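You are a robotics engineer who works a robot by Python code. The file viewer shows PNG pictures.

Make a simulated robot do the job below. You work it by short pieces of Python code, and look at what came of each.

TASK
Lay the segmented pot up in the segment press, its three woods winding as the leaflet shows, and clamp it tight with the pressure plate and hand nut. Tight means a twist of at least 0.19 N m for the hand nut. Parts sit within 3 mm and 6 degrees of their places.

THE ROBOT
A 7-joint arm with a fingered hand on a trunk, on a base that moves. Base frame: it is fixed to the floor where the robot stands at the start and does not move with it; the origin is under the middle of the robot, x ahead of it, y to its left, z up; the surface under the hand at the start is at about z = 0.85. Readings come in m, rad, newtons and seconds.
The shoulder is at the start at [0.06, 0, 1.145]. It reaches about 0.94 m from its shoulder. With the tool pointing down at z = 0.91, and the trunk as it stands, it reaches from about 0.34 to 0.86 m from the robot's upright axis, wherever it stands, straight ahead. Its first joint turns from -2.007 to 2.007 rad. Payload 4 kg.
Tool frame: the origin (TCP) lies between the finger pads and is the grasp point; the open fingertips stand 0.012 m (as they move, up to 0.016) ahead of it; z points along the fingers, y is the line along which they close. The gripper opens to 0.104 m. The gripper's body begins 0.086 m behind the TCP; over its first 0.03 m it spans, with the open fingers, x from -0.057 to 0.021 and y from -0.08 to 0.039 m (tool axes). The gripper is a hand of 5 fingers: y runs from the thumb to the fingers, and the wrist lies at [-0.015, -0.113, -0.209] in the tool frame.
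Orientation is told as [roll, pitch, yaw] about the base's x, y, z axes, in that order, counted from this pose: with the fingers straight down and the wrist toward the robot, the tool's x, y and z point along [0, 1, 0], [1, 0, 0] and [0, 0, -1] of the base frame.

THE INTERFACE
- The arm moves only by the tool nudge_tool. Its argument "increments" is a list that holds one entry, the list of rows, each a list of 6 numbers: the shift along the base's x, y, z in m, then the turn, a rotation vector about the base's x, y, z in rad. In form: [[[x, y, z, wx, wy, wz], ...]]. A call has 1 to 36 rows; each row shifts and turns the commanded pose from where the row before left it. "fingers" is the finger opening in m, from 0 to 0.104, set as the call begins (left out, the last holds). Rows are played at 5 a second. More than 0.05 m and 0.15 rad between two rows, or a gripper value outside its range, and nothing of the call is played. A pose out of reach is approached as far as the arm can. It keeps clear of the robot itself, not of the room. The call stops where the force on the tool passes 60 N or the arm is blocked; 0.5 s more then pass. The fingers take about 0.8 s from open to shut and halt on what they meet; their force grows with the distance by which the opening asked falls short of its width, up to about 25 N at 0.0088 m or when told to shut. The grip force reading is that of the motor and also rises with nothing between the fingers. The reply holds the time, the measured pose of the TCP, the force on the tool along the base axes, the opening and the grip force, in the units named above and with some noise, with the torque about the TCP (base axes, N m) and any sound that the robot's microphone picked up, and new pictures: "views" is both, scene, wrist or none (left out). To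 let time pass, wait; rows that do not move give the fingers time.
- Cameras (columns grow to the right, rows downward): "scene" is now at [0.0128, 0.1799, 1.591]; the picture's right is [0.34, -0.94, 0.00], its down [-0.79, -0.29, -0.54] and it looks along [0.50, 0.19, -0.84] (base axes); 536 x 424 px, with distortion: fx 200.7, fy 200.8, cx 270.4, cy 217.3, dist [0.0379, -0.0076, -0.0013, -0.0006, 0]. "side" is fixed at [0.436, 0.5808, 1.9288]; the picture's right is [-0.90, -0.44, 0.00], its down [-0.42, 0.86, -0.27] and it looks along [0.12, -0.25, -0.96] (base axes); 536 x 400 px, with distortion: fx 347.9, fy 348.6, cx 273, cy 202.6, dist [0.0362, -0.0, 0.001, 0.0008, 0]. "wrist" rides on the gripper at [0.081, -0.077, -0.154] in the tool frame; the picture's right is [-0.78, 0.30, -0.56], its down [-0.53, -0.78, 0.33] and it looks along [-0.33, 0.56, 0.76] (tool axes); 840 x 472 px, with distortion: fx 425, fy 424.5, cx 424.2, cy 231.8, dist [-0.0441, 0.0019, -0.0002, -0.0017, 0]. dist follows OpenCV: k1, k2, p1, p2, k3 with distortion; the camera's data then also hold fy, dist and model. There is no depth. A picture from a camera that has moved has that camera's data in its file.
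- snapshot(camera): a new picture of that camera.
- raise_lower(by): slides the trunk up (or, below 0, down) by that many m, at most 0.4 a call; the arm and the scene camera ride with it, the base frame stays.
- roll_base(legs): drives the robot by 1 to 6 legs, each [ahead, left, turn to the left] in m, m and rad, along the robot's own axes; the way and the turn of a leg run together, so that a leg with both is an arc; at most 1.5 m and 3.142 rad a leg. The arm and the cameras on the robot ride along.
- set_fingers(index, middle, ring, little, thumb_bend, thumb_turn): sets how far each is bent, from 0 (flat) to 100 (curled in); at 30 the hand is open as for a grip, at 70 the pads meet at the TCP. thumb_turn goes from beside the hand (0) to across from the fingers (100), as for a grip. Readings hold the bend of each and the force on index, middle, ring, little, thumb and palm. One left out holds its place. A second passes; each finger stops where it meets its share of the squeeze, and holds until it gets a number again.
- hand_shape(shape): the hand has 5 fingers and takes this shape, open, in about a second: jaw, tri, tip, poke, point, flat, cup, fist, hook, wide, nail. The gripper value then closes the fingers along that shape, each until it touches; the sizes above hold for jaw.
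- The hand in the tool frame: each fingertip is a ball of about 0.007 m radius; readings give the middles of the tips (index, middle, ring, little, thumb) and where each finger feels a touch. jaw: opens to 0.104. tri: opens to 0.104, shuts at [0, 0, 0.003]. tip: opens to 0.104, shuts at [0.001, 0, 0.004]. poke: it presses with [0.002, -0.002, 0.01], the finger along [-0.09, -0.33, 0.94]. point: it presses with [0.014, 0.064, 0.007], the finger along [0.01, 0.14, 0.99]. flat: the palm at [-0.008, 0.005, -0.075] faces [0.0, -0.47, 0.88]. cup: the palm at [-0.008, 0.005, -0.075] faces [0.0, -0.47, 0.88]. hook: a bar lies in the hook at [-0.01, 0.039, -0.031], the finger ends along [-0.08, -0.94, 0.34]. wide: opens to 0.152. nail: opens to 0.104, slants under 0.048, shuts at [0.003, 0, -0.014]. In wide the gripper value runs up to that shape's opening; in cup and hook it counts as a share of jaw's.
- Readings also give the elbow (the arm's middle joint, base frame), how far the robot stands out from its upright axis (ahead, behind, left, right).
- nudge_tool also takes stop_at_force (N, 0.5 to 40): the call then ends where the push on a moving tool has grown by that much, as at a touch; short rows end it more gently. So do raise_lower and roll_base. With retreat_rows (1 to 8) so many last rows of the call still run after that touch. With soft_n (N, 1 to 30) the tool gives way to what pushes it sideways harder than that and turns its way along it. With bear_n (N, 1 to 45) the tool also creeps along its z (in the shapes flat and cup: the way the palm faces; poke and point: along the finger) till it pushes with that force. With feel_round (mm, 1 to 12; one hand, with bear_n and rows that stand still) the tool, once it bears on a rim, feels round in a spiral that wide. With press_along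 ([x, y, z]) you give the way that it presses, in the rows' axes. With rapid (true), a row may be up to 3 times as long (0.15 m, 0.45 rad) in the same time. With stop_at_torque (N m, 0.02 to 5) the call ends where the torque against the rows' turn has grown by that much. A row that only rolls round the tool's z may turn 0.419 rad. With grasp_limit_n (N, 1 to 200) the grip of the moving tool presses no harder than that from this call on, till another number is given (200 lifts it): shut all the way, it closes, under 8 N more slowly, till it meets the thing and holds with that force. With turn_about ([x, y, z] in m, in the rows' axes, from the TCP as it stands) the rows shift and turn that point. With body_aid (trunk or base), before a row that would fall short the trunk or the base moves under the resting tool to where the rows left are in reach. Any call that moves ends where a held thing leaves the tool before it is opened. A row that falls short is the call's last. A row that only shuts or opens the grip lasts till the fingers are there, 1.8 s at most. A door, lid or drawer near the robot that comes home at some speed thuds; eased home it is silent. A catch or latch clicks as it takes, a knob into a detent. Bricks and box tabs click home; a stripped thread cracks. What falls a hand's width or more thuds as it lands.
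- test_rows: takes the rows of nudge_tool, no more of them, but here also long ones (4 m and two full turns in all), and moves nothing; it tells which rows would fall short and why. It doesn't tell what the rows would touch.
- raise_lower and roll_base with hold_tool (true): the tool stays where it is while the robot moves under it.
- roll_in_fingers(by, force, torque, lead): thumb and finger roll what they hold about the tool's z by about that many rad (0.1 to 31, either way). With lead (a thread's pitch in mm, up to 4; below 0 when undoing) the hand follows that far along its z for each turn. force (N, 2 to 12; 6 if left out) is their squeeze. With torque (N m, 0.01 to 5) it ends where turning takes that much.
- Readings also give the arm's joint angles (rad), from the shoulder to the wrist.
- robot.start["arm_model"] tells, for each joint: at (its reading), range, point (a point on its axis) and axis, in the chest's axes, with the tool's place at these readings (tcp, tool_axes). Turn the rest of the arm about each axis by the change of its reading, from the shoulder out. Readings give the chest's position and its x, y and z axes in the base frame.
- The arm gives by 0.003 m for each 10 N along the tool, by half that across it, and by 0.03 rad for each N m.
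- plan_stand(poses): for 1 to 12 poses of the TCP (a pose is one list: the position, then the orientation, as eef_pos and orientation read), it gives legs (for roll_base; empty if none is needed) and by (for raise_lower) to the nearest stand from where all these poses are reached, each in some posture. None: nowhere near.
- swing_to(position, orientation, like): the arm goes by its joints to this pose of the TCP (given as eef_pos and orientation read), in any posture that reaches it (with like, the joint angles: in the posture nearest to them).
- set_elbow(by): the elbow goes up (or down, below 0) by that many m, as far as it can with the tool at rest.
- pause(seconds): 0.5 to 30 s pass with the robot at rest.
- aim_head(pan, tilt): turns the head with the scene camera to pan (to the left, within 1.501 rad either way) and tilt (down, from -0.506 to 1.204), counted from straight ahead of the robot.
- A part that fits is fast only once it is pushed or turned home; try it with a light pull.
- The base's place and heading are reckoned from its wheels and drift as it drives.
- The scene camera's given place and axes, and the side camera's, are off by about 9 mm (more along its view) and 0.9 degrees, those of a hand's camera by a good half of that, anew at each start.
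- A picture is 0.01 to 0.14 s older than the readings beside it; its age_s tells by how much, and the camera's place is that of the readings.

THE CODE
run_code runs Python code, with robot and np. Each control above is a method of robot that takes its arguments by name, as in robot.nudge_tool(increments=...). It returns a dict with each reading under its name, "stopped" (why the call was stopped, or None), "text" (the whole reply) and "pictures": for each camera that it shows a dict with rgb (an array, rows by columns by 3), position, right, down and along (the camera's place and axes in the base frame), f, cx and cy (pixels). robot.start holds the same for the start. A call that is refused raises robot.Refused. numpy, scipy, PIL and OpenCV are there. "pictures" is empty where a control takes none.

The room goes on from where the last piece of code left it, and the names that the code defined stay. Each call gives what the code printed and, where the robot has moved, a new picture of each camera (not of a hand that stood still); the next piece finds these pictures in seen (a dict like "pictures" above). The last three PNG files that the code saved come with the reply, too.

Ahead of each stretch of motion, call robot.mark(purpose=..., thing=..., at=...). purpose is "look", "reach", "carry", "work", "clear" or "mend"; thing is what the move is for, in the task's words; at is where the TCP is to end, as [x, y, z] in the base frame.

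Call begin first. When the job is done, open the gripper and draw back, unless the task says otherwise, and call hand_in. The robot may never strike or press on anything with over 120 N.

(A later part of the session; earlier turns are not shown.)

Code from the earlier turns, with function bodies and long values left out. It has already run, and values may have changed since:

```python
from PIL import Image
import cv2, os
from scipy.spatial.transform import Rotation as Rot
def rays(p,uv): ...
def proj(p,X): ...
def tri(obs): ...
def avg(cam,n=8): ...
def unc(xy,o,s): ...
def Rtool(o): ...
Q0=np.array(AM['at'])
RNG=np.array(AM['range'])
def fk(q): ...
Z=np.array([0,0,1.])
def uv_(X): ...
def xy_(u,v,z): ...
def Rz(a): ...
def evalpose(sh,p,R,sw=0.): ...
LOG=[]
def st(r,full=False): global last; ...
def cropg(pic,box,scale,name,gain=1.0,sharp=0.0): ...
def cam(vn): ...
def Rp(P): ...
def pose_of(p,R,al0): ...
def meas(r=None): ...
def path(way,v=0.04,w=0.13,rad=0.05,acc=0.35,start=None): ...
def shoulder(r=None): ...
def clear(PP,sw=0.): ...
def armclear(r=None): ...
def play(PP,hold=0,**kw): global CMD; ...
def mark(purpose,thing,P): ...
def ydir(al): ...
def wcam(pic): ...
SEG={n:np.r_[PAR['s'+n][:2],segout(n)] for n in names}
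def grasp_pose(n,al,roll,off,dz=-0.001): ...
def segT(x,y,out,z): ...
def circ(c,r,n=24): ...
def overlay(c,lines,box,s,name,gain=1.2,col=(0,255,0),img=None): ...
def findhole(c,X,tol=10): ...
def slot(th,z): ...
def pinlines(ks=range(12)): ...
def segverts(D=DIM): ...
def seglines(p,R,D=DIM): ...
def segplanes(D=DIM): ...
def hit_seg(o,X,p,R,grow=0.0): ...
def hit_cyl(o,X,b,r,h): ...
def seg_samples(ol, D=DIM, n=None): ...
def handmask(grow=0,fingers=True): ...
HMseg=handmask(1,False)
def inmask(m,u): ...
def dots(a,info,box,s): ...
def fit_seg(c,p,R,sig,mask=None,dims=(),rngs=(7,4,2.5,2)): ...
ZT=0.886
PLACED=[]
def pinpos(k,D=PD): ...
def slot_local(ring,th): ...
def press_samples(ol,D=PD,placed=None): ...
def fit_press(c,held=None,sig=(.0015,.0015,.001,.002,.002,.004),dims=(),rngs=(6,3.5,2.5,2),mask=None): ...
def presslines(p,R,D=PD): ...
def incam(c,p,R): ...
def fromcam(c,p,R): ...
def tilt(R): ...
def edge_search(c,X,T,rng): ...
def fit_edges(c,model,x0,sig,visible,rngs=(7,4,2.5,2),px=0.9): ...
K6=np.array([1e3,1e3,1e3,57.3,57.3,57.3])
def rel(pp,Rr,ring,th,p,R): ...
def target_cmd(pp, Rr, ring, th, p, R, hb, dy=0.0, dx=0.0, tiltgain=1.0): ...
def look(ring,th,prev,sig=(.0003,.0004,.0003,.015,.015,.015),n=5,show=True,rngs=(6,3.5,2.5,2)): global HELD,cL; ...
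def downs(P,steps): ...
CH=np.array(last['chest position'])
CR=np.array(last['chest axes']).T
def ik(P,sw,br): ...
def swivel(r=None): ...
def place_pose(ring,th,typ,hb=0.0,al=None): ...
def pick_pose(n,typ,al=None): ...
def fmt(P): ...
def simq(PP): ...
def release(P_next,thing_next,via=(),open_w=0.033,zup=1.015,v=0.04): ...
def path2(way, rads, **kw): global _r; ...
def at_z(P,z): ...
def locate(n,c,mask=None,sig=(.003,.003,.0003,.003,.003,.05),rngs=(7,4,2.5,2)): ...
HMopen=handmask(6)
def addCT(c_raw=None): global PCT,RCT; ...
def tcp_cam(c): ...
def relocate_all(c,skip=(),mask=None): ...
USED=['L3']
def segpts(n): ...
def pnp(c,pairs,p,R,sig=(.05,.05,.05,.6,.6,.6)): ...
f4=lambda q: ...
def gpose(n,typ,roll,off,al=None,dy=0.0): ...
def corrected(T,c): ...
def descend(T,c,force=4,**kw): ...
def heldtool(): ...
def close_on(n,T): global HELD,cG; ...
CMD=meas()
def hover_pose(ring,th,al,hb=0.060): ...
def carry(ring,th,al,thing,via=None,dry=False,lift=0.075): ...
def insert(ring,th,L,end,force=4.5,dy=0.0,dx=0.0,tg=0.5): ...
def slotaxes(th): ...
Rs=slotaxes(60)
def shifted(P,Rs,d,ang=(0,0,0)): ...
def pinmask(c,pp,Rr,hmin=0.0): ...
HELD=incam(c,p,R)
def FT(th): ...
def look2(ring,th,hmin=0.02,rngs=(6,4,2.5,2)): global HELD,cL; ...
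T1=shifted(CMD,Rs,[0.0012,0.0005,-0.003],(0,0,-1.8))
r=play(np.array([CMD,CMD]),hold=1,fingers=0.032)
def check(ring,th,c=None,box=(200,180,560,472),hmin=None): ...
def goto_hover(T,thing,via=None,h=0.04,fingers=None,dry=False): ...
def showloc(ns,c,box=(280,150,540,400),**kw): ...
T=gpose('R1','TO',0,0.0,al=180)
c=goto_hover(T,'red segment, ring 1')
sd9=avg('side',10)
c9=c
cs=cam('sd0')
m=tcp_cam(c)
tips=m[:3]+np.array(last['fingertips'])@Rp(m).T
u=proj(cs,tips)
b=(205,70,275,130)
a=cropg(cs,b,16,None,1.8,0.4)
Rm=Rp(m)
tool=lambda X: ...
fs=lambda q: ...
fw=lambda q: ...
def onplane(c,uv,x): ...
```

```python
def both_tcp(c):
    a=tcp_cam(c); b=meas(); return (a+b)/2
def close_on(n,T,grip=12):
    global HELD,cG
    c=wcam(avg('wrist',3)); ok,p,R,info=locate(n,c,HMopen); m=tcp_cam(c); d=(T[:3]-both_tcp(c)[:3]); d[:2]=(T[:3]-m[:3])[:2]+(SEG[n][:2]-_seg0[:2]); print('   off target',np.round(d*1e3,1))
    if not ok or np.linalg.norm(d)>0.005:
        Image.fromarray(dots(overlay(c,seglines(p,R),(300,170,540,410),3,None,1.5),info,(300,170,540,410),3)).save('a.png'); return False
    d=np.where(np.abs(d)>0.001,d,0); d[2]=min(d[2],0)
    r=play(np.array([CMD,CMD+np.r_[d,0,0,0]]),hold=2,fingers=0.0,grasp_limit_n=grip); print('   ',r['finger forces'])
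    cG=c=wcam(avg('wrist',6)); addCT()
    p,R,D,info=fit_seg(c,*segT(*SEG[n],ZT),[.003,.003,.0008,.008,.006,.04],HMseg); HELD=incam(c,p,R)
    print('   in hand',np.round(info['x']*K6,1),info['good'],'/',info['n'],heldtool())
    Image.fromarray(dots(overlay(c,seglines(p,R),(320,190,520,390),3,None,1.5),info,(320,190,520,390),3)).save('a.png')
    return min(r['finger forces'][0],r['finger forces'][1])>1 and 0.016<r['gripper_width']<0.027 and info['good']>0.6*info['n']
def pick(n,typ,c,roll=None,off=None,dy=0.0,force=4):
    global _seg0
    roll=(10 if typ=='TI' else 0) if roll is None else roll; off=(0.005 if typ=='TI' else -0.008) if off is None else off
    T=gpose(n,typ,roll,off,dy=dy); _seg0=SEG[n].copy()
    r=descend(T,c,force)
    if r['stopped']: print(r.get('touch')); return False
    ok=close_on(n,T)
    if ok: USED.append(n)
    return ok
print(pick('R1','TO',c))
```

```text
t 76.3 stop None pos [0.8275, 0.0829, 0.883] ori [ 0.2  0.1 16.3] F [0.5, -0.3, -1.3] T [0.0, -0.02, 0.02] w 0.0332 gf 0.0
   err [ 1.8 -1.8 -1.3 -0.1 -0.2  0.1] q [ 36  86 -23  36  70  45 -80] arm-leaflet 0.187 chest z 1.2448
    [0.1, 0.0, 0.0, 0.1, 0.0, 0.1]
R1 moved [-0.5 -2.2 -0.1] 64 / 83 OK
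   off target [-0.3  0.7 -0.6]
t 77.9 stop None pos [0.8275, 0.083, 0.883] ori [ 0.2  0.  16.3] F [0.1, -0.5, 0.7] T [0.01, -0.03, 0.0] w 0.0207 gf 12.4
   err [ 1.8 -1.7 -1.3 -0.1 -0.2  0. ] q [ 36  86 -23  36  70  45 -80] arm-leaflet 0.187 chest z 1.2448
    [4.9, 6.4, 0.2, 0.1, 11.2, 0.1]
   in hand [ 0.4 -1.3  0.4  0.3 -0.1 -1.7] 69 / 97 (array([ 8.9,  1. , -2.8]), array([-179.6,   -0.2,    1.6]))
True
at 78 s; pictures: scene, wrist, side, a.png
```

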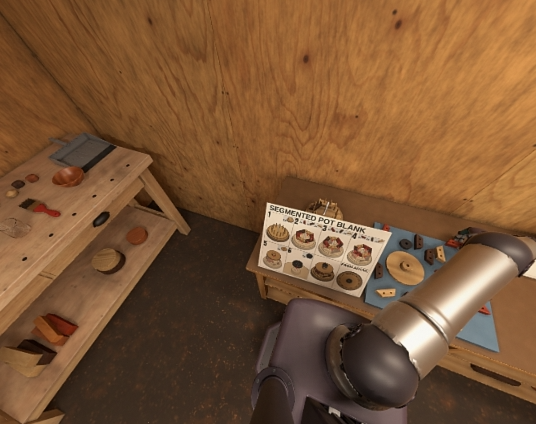

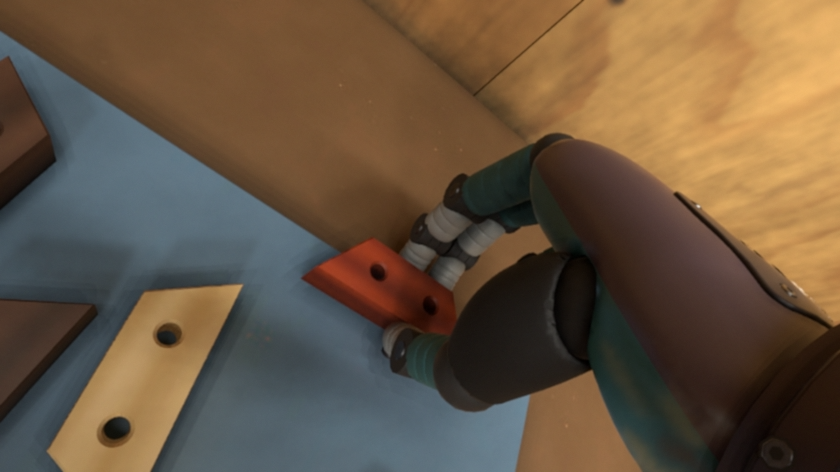

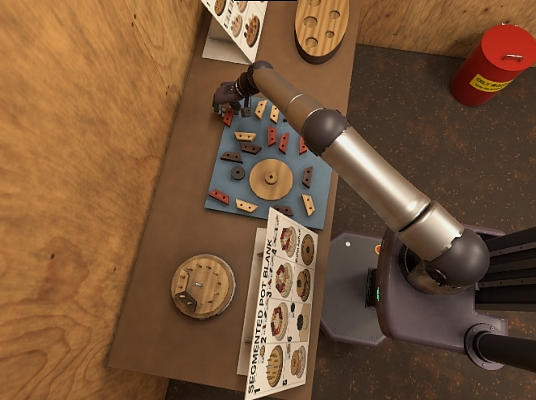

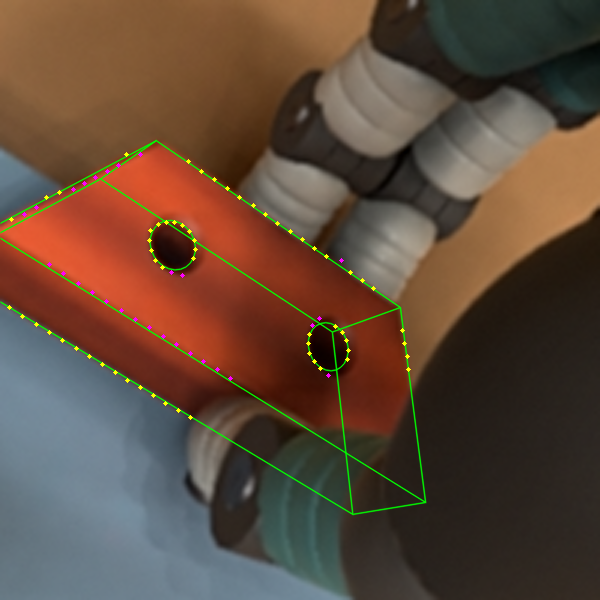

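```python
def resync(g=0.7):
    m=meas(); CMD[:3]+=g*(m[:3]-CMD[:3])
resync()
L=carry(1,120,120,'red segment, ring 1'); print(heldtool())
```

```text
23 clear [ 0.051  0.664 55.565] [ 0.051  0.664 76.349] [ 0.051  0.664 50.313] every row is in reach
t 83.6 stop None pos [0.5948, 0.6465, 0.9635] ori [  0.3  -0.6 -43. ] F [-0.1, -0.1, -0.1] T [-0.01, -0.01, -0.01] w 0.0208 gf 11.8
   err [ 1.3  0.3  1.   0.  -0.1 -0.2] q [-72  89 -76  84  54  53  62] arm-leaflet 0.039 chest z 1.2509
    [5.3, 5.9, 0.0, 0.0, 11.3, 0.0] swivel 78
held [-0.5  0.1  0.   1.5 -1.7  0.8] 83 / 97 | press [-0.76 -0.79 -0.47 -0.08  0.06  0.1 ] 276 / 357 | off [ 3.94 -0.15 59.67] ang [ 1.34 -1.95  0.89]
(array([ 8.2,  1. , -2.8]), array([-178.1,    1.5,    0.9]))
at 84 s; pictures: scene, wrist, side, a.png
```

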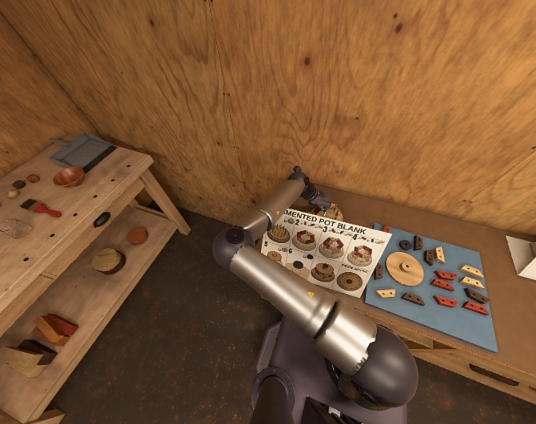

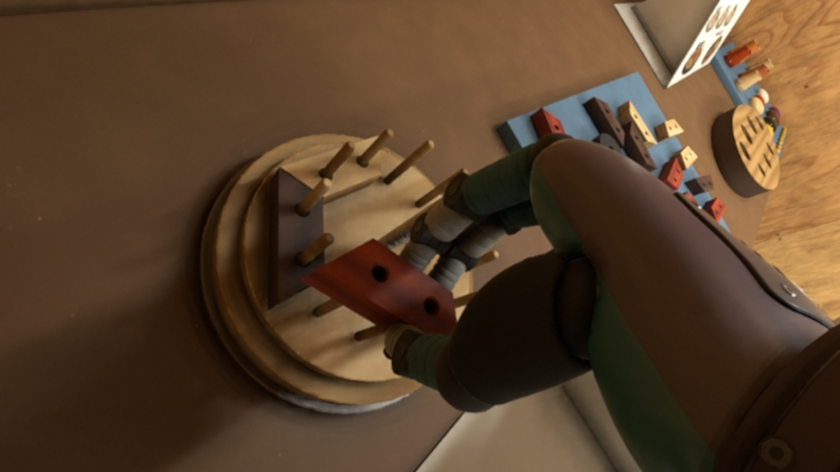

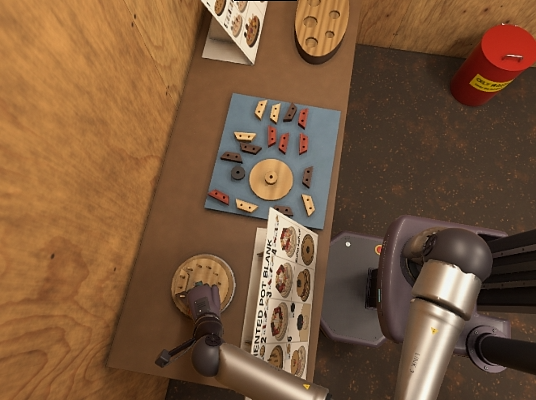

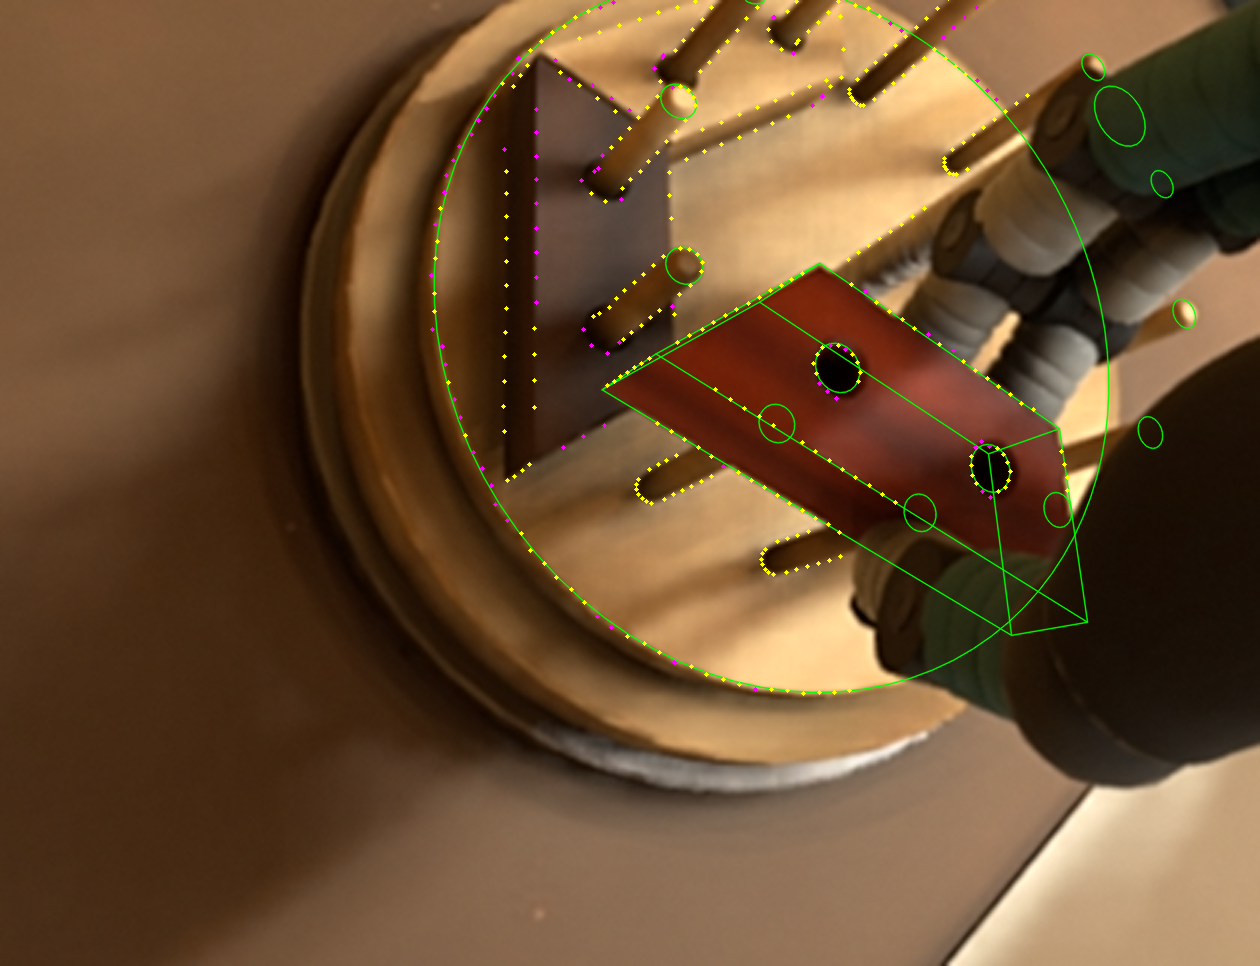

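```python
print(last['elbow'],swivel())
for sw in (78,45,30,15,0):
    P=at_z(CMD,0.915); print(sw,np.round(ik(CMD,np.radians(sw),1)),round(evalpose(shoulder(),P[:3],Rp(P),-np.radians(sw))[0],3),np.round(fk(np.radians(ik(CMD,np.radians(sw),1)))[2][3][2]+CH[2],3))
r=st(robot.set_elbow(by=0.17)); print(r['elbow'],swivel(),armclear(),np.round(np.degrees(r['joint angles'])))
L=look(1,120,HELD)
```

```text
[0.1585, 0.6862, 1.2594] 78.19018506032997
78 [-73.  88. -76.  85.  53.  53.  62.] -0.002 1.257
45 [-62.  68. -49.  85.  11.  41.  88.] 0.018 1.374
30 [-54.  61. -34.  85. -12.  41. 103.] 0.025 1.411
15 [-43.  57. -18.  85. -33.  45. 117.] 0.029 1.434
0 [-31.  55.  -0.  85. -50.  52. 127.] 0.031 1.442
t 85.7 stop None pos [0.5952, 0.6463, 0.9633] ori [  0.3  -0.6 -43.4] F [0.3, 0.3, -0.5] T [-0.02, 0.02, 0.0] w 0.0208 gf 12.3
[0.2754, 0.6185, 1.4203] 24.98767088659605 0.058 [-50.  61. -28.  84. -20.  42. 109.]
held [-0.2 -0.  -0.   0.1 -0.4  0.3] 83 / 93 | press [-1.39 -0.47  0.05 -0.08  0.07 -0.05] 289 / 362 | off [ 3.9  -0.96 59.45] ang [ 1.36 -2.18  0.74]
at 86 s; pictures: scene, wrist, side, a.png
```

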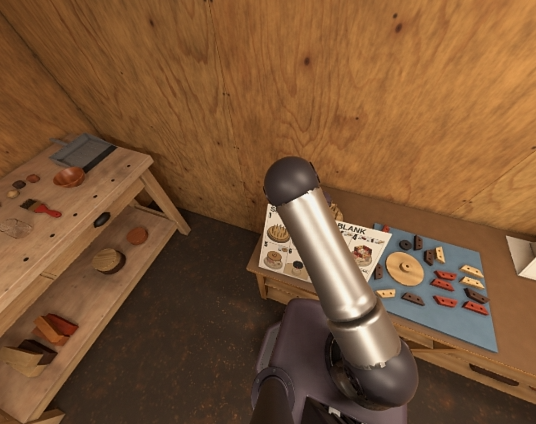

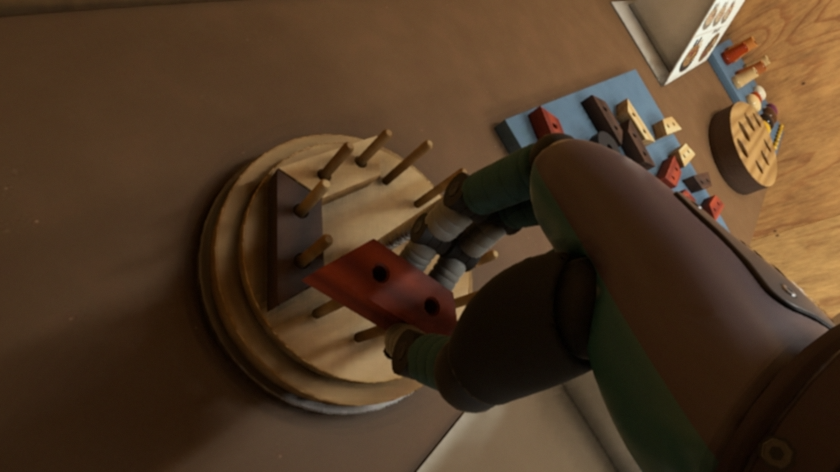

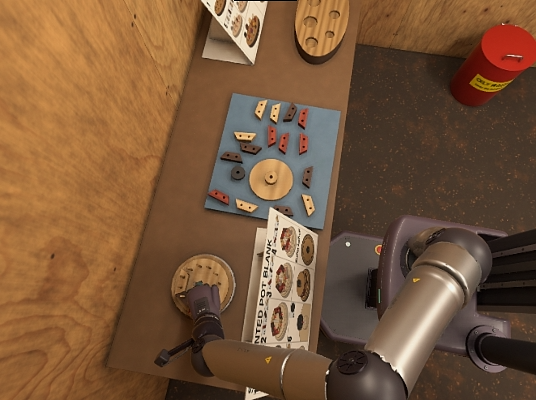

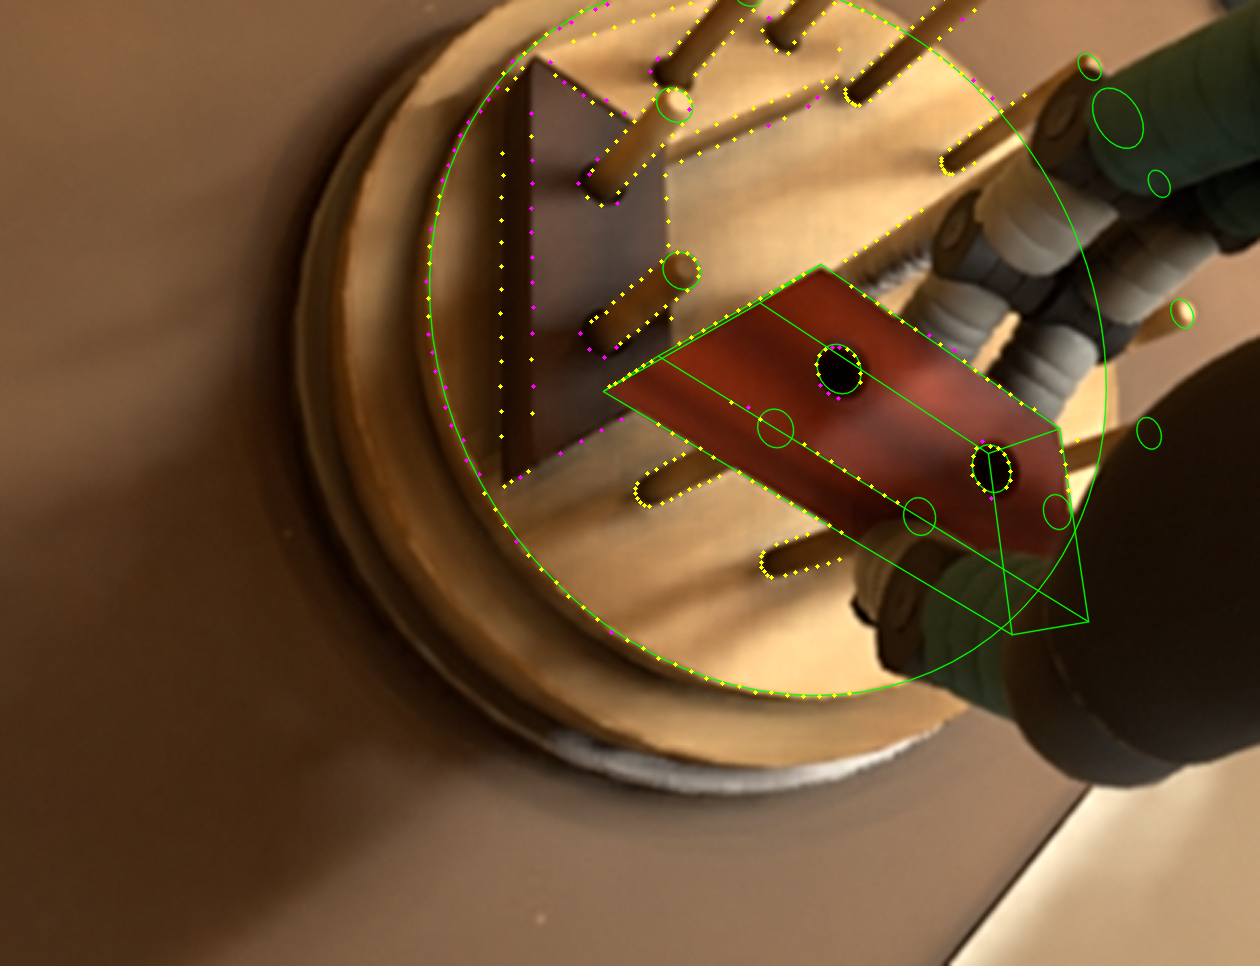

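```python
def align(ring,th,L,hb=0.0565,tg=0.5,dy=0.0,dx=0.0):
    T1=target_cmd(L[0],L[1],ring,th,L[2],L[3],hb,tiltgain=tg,dy=dy,dx=dx); print('   corr',np.round((T1-CMD)*[1e3,1e3,1e3,1,1,1],1))
    play(np.array([CMD,CMD+(T1-CMD)*0.6,T1])); return look(ring,th,HELD)
def engage(ring,th,L,force=4.5,tg=0.4,bias=0.0012):
    Rs=slotaxes(th); h0=min(L[4][2]*1e-3-0.0008,0.0575); T1=target_cmd(L[0],L[1],ring,th,L[2],L[3],h0,tiltgain=tg); print('   corr',np.round((T1-CMD)*[1e3,1e3,1e3,1,1,1],1))
    tgt=0.018*ring+0.006; PP=[CMD,T1]; h=h0; b=0
    while h>tgt+1e-4:
        s=0.0016 if h>0.0495 else (0.003 if ring==2 else 0.0046); s=min(s,h-tgt); h-=s
        nb=bias*np.clip((0.0495-h)/0.007,0,1); PP.append(PP[-1]+np.r_[Rs@[0,nb-b,-s],0,0,0]); b=nb
    r=play(np.array(PP),stop_at_force=force+1,hold=2); print('   F,T',FT(th),r['finger forces'],'swivel',round(swivel()))
    return look2(ring,th,0.018*ring+0.024)
def seat(ring,th,L,zrel,fy=-2.5,force=5,yaw=0.0,dx=0.0):
    Rs=slotaxes(th); F=FT(th)[0]; d=np.array([F[0]/2.2*0.8+dx*1e3,(F[1]-fy)/2.3,0]); d[:2]=np.clip(d[:2],-1.8,2.0); print('   side step',np.round(d,1))
    T1=shifted(CMD,Rs,d*1e-3-Z*0.001,(0,0,yaw)); h=meas()[2]-0.001-zrel; steps=[]
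    while h>1e-4: s=min(h,0.002 if sum(steps)<0.007 else 0.0035); steps.append(s); h-=s
    r=play(np.array([CMD]+downs(T1,steps)),stop_at_force=force); print('   F,T',FT(th),r['finger forces'])
    return look2(ring,th,0.018*ring+0.01)
L=align(1,120,L)
if np.abs(L[4][:2]).max()<1.5: L=engage(1,120,L)
```

```text
corr [-3.4 -1.7 -2.7 -0.7  1.1 -0.7]
t 86.5 stop None pos [0.5916, 0.6451, 0.9614] ori [ -0.8  -1.3 -44. ] F [0.1, 0.1, -0.1] T [0.03, -0.01, -0.02] w 0.0204 gf 12.1
   err [ 1.5  0.6  1.7 -0.3 -0.1 -0.2] q [-50  61 -28  84 -20  44 109] arm-leaflet 0.056 chest z 1.251
held [ 0.3 -0.1 -0.1  0.1  0.4 -1.1] 85 / 99 | press [-0.85 -1.56  0.46 -0.1   0.02  0.02] 303 / 389 | off [-0.56  0.23 57.45] ang [ 0.8  -0.8  -0.94]
   corr [ 0.6  0.2 -0.8  0.9  0.3 -0.3]
t 89.4 stop None pos [0.5904, 0.6446, 0.9268] ori [ -0.9  -1.6 -43. ] F [3.1, -1.6, 1.8] T [-0.02, -0.08, -0.01] w 0.0202 gf 12.3
   err [ 0.5 -1.   0.5 -0.3 -0.3 -0.2] q [-50  66 -28  83 -20  41 111] arm-leaflet 0.03 chest z 1.2499
   F,T (array([ 1.5, -3.8,  1.8]), array([-0.07, -0.04, -0.01])) [5.6, 8.2, 0.0, 0.0, 10.2, 0.0] swivel 26
held [ 0.1 -0.7  0.4  0.4 -0.1 -0.1] 49 / 52 | off [-0.42 -0.2  24.38] ang [ 0.95 -0.57 -0.01]
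at 89 s; pictures: scene, wrist, side, a.png
```

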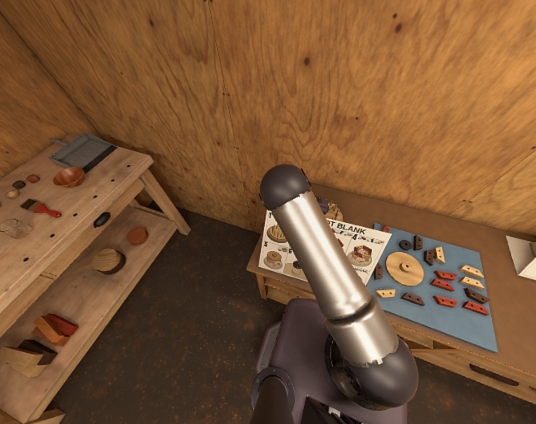

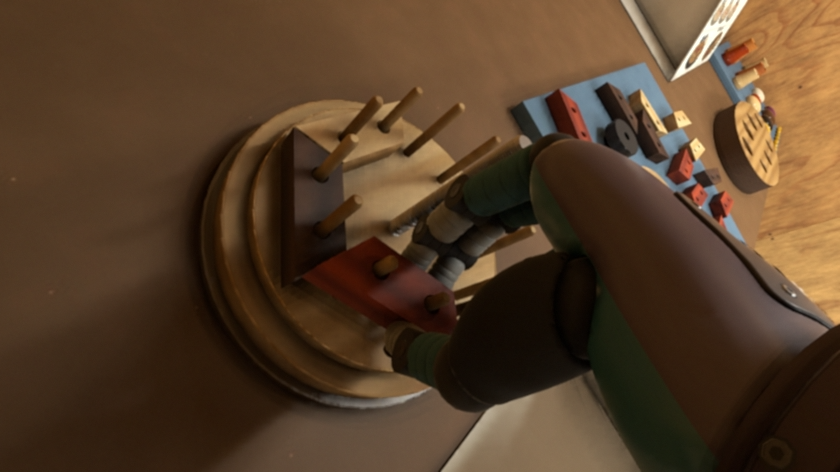

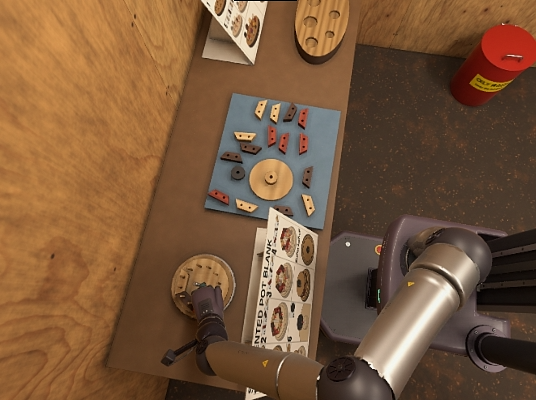

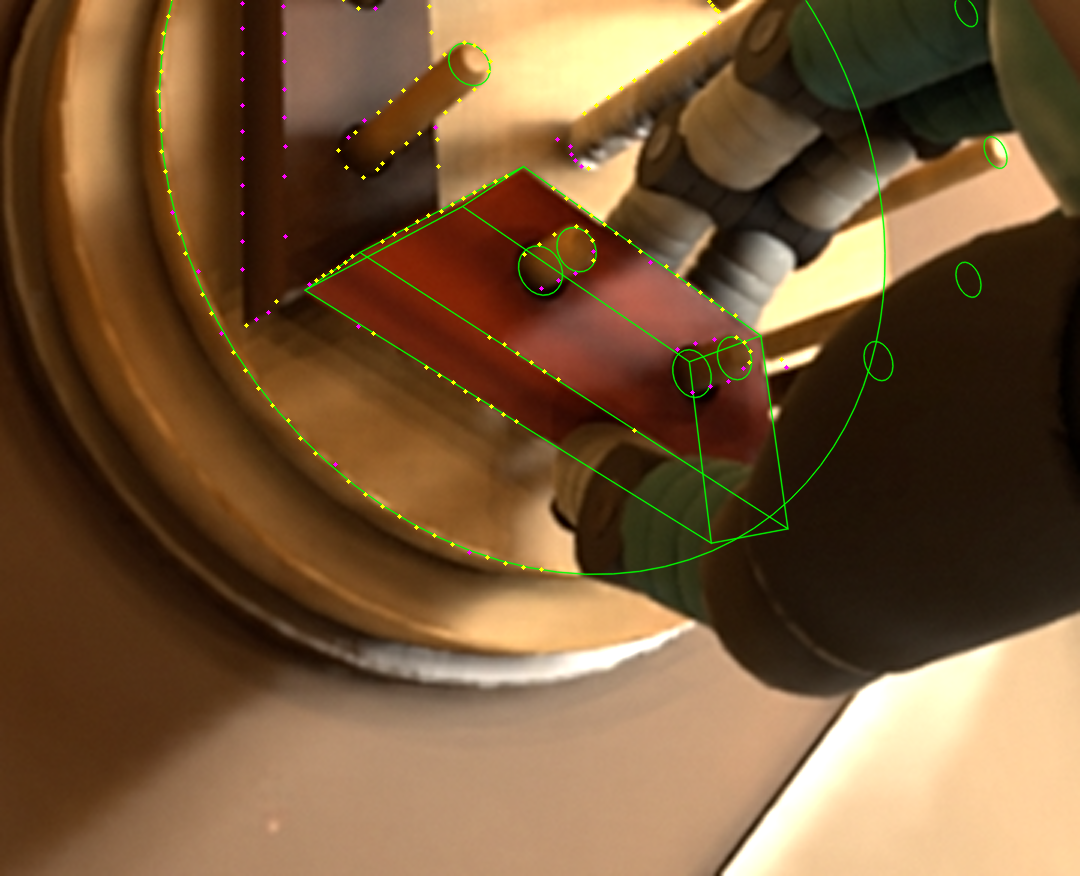

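```python
L=seat(1,120,L,0.9150,fy=-3,dx=-0.0003)
```

```text
side step [ 0.2 -0.3  0. ]
t 91.0 stop None pos [0.5918, 0.6448, 0.9162] ori [ -1.   -1.5 -43. ] F [0.6, -0.8, -0.3] T [-0.01, -0.05, 0.0] w 0.0202 gf 12.1
   err [ 1.5 -0.7  1.7 -0.2 -0.2 -0.2] q [-50  67 -28  82 -19  41 111] arm-leaflet 0.025 chest z 1.2499
   F,T (array([-0.1, -1. , -0.3]), array([-0.04, -0.03,  0.  ])) [5.3, 6.9, 0.0, 0.1, 11.4, 0.0]
held [-0.   0.2 -0.3  0.4  0.3  0.2] 50 / 53 | off [-0.02  0.68 13.01] ang [ 1.33 -0.39  0.18]
at 91 s; pictures: scene, wrist, side, a.png
```

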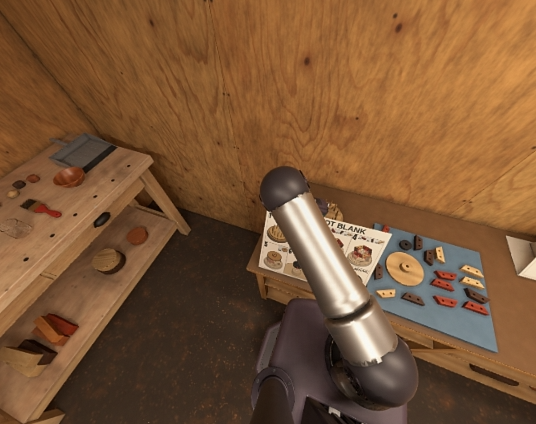

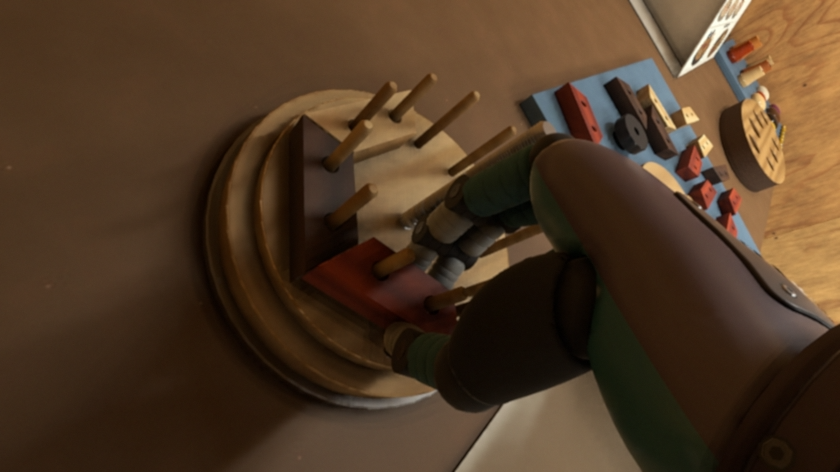

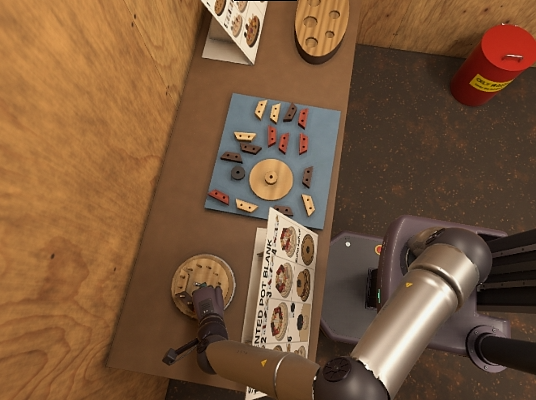

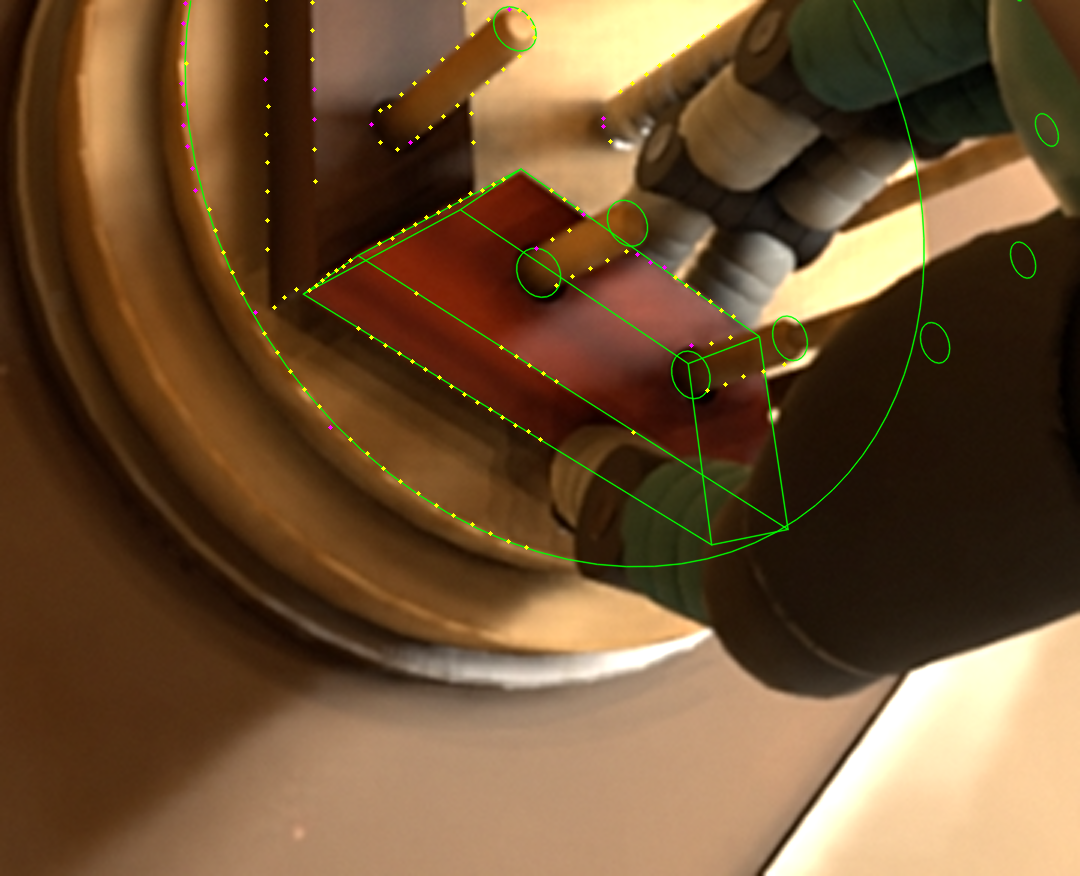

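```python
def letgo(ring,th,thing,w=0.032):
    mark('clear',thing,at_z(CMD,1.01)); r=play(np.array([CMD,CMD]),hold=1,fingers=w); print('   ',r['finger forces'],FT(th)[0])
    PLACED.append((ring,th)); check(ring,th)
letgo(1,120,'red segment, ring 1',0.030)
def jac(q):
    p,R,pts,ax=fk(q); return np.r_[np.cross(ax,p-pts).T,ax.T],p,R
def sw_of(q):
    _,_,pts,_=fk(q); n=pts[5]-pts[1]; n/=np.linalg.norm(n); up=Z-n*n[2]; up/=np.linalg.norm(up); e=pts[3]-pts[1]; return np.degrees(np.arctan2(e@np.cross(up,n),e@up))
def simarm(q,PP,W=np.ones(7),k=0.0,qr=None,sub=2):
    q=np.array(q,float); out=[q.copy()]; Wi=np.diag(1/np.array(W,float))
    for i in range(1,len(PP)):
        for s in range(1,sub+1):
            P=PP[i-1]+(PP[i]-PP[i-1])*s/sub; pt=CR.T@(P[:3]-CH); Rt=CR.T@Rp(P)
            for it in range(2):
                J,p,R=jac(q); e=np.r_[pt-p,Rot.from_matrix(Rt@R.T).as_rotvec()]; Ji=Wi@J.T@np.linalg.inv(J@Wi@J.T+1e-6*np.eye(6)); q+=Ji@e
                if k and it==0: q+=k*(np.eye(7)-Ji@J)@(qr-q)
        out.append(q.copy())
    return np.array(out)
def P_of(e,al): return pose_of(np.array(e['eef_pos']),Rtool(e['orientation']),al)
bt={e['t']:e for e in LOG}; print(list(bt))
cases=[]
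for t0,t1,a0,a1 in [(19.7,25.8,195,180),(34.2,39.9,180,180),(48.7,53.8,178,240),(68.9,74.1,240,180),(77.9,83.6,180,120)]:
    A_,B_=P_of(bt[t0],a0),P_of(bt[t1],a1); mid=(A_+B_)/2; mid[:3]=xy_(0.80,0.14,1.04)
    cases.append((bt[t0]['joint angles'],path2([at_z(A_,1.0),mid,at_z(B_,1.02),B_],[0.05,0.1,0.04],start=A_),sw_of(np.array(bt[t1]['joint angles']))))
A_,B_=P_of(bt[7.7],180),P_of(bt[12.0],195); cases.append((bt[7.7]['joint angles'],path([B_],start=A_),sw_of(np.array(bt[12.0]['joint angles']))))
print('seen',[round(c_[2]) for c_ in cases])
for W,k,qr in [(np.ones(7),0,None),([2,2,2,2,1,1,1],0,None),([1,1,1,1,2,2,2],0,None),(np.ones(7),0.05,Q0),(np.ones(7),0.3,Q0),(np.ones(7),0.05,RNG.mean(1)),(np.ones(7),0.3,RNG.mean(1))]:
    print(W,k,None if qr is None else qr[1],[round(sw_of(simarm(c_[0],c_[1],W,k,qr)[-1])) for c_ in cases])
```

```text
t 92.7 stop None pos [0.592, 0.6445, 0.9162] ori [ -1.2  -1.4 -43. ] F [0.0, 0.7, 0.5] T [0.0, -0.01, 0.01] w 0.0309 gf 0.1
   err [ 1.7 -1.   1.7 -0.2 -0.  -0. ] q [-50  67 -28  82 -19  41 111] arm-leaflet 0.026 chest z 1.2499
    [0.0, 0.0, 0.1, 0.0, 0.0, 0.0] [ 0.2 -0.3  0.1]
seat [-0.29  0.11  0.33] [ 0.11 -0.12 -0.68] 44 / 58
[1.7, 4.5, 6.8, 7.7, 12.0, 15.1, 16.8, 18.4, 19.7, 25.8, 27.0, 30.3, 33.2, 34.2, 39.9, 42.4, 44.0, 46.4, 47.4, 48.7, 53.8, 58.0, 59.5, 61.2, 63.5, 64.2, 66.1, 67.2, 68.9, 74.1, 76.3, 77.9, 83.6, 85.7, 86.5, 89.4, 91.0, 92.7]
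seen [43, 24, 0, 23, 78, 20]
[1. 1. 1. 1. 1. 1. 1.] 0 None [44, 4, 2, 23, 78, 21]
[2, 2, 2, 2, 1, 1, 1] 0 None [38, 25, 0, 21, 66, 27]
[1, 1, 1, 1, 2, 2, 2] 0 None [50, -5, 4, 25, 87, 12]
[1. 1. 1. 1. 1. 1. 1.] 0.05 -0.00925 [34, -16, -21, 0, 61, 11]
[1. 1. 1. 1. 1. 1. 1.] 0.3 -0.00925 [30, -11, -26, -6, 52, -2]
[1. 1. 1. 1. 1. 1. 1.] 0.05 1.19555 [30, -33, -29, -22, 54, 2]
[1. 1. 1. 1. 1. 1. 1.] 0.3 1.19555 [25, -32, -33, -27, 44, -38]
at 93 s; pictures: scene, wrist, side, a.png
```

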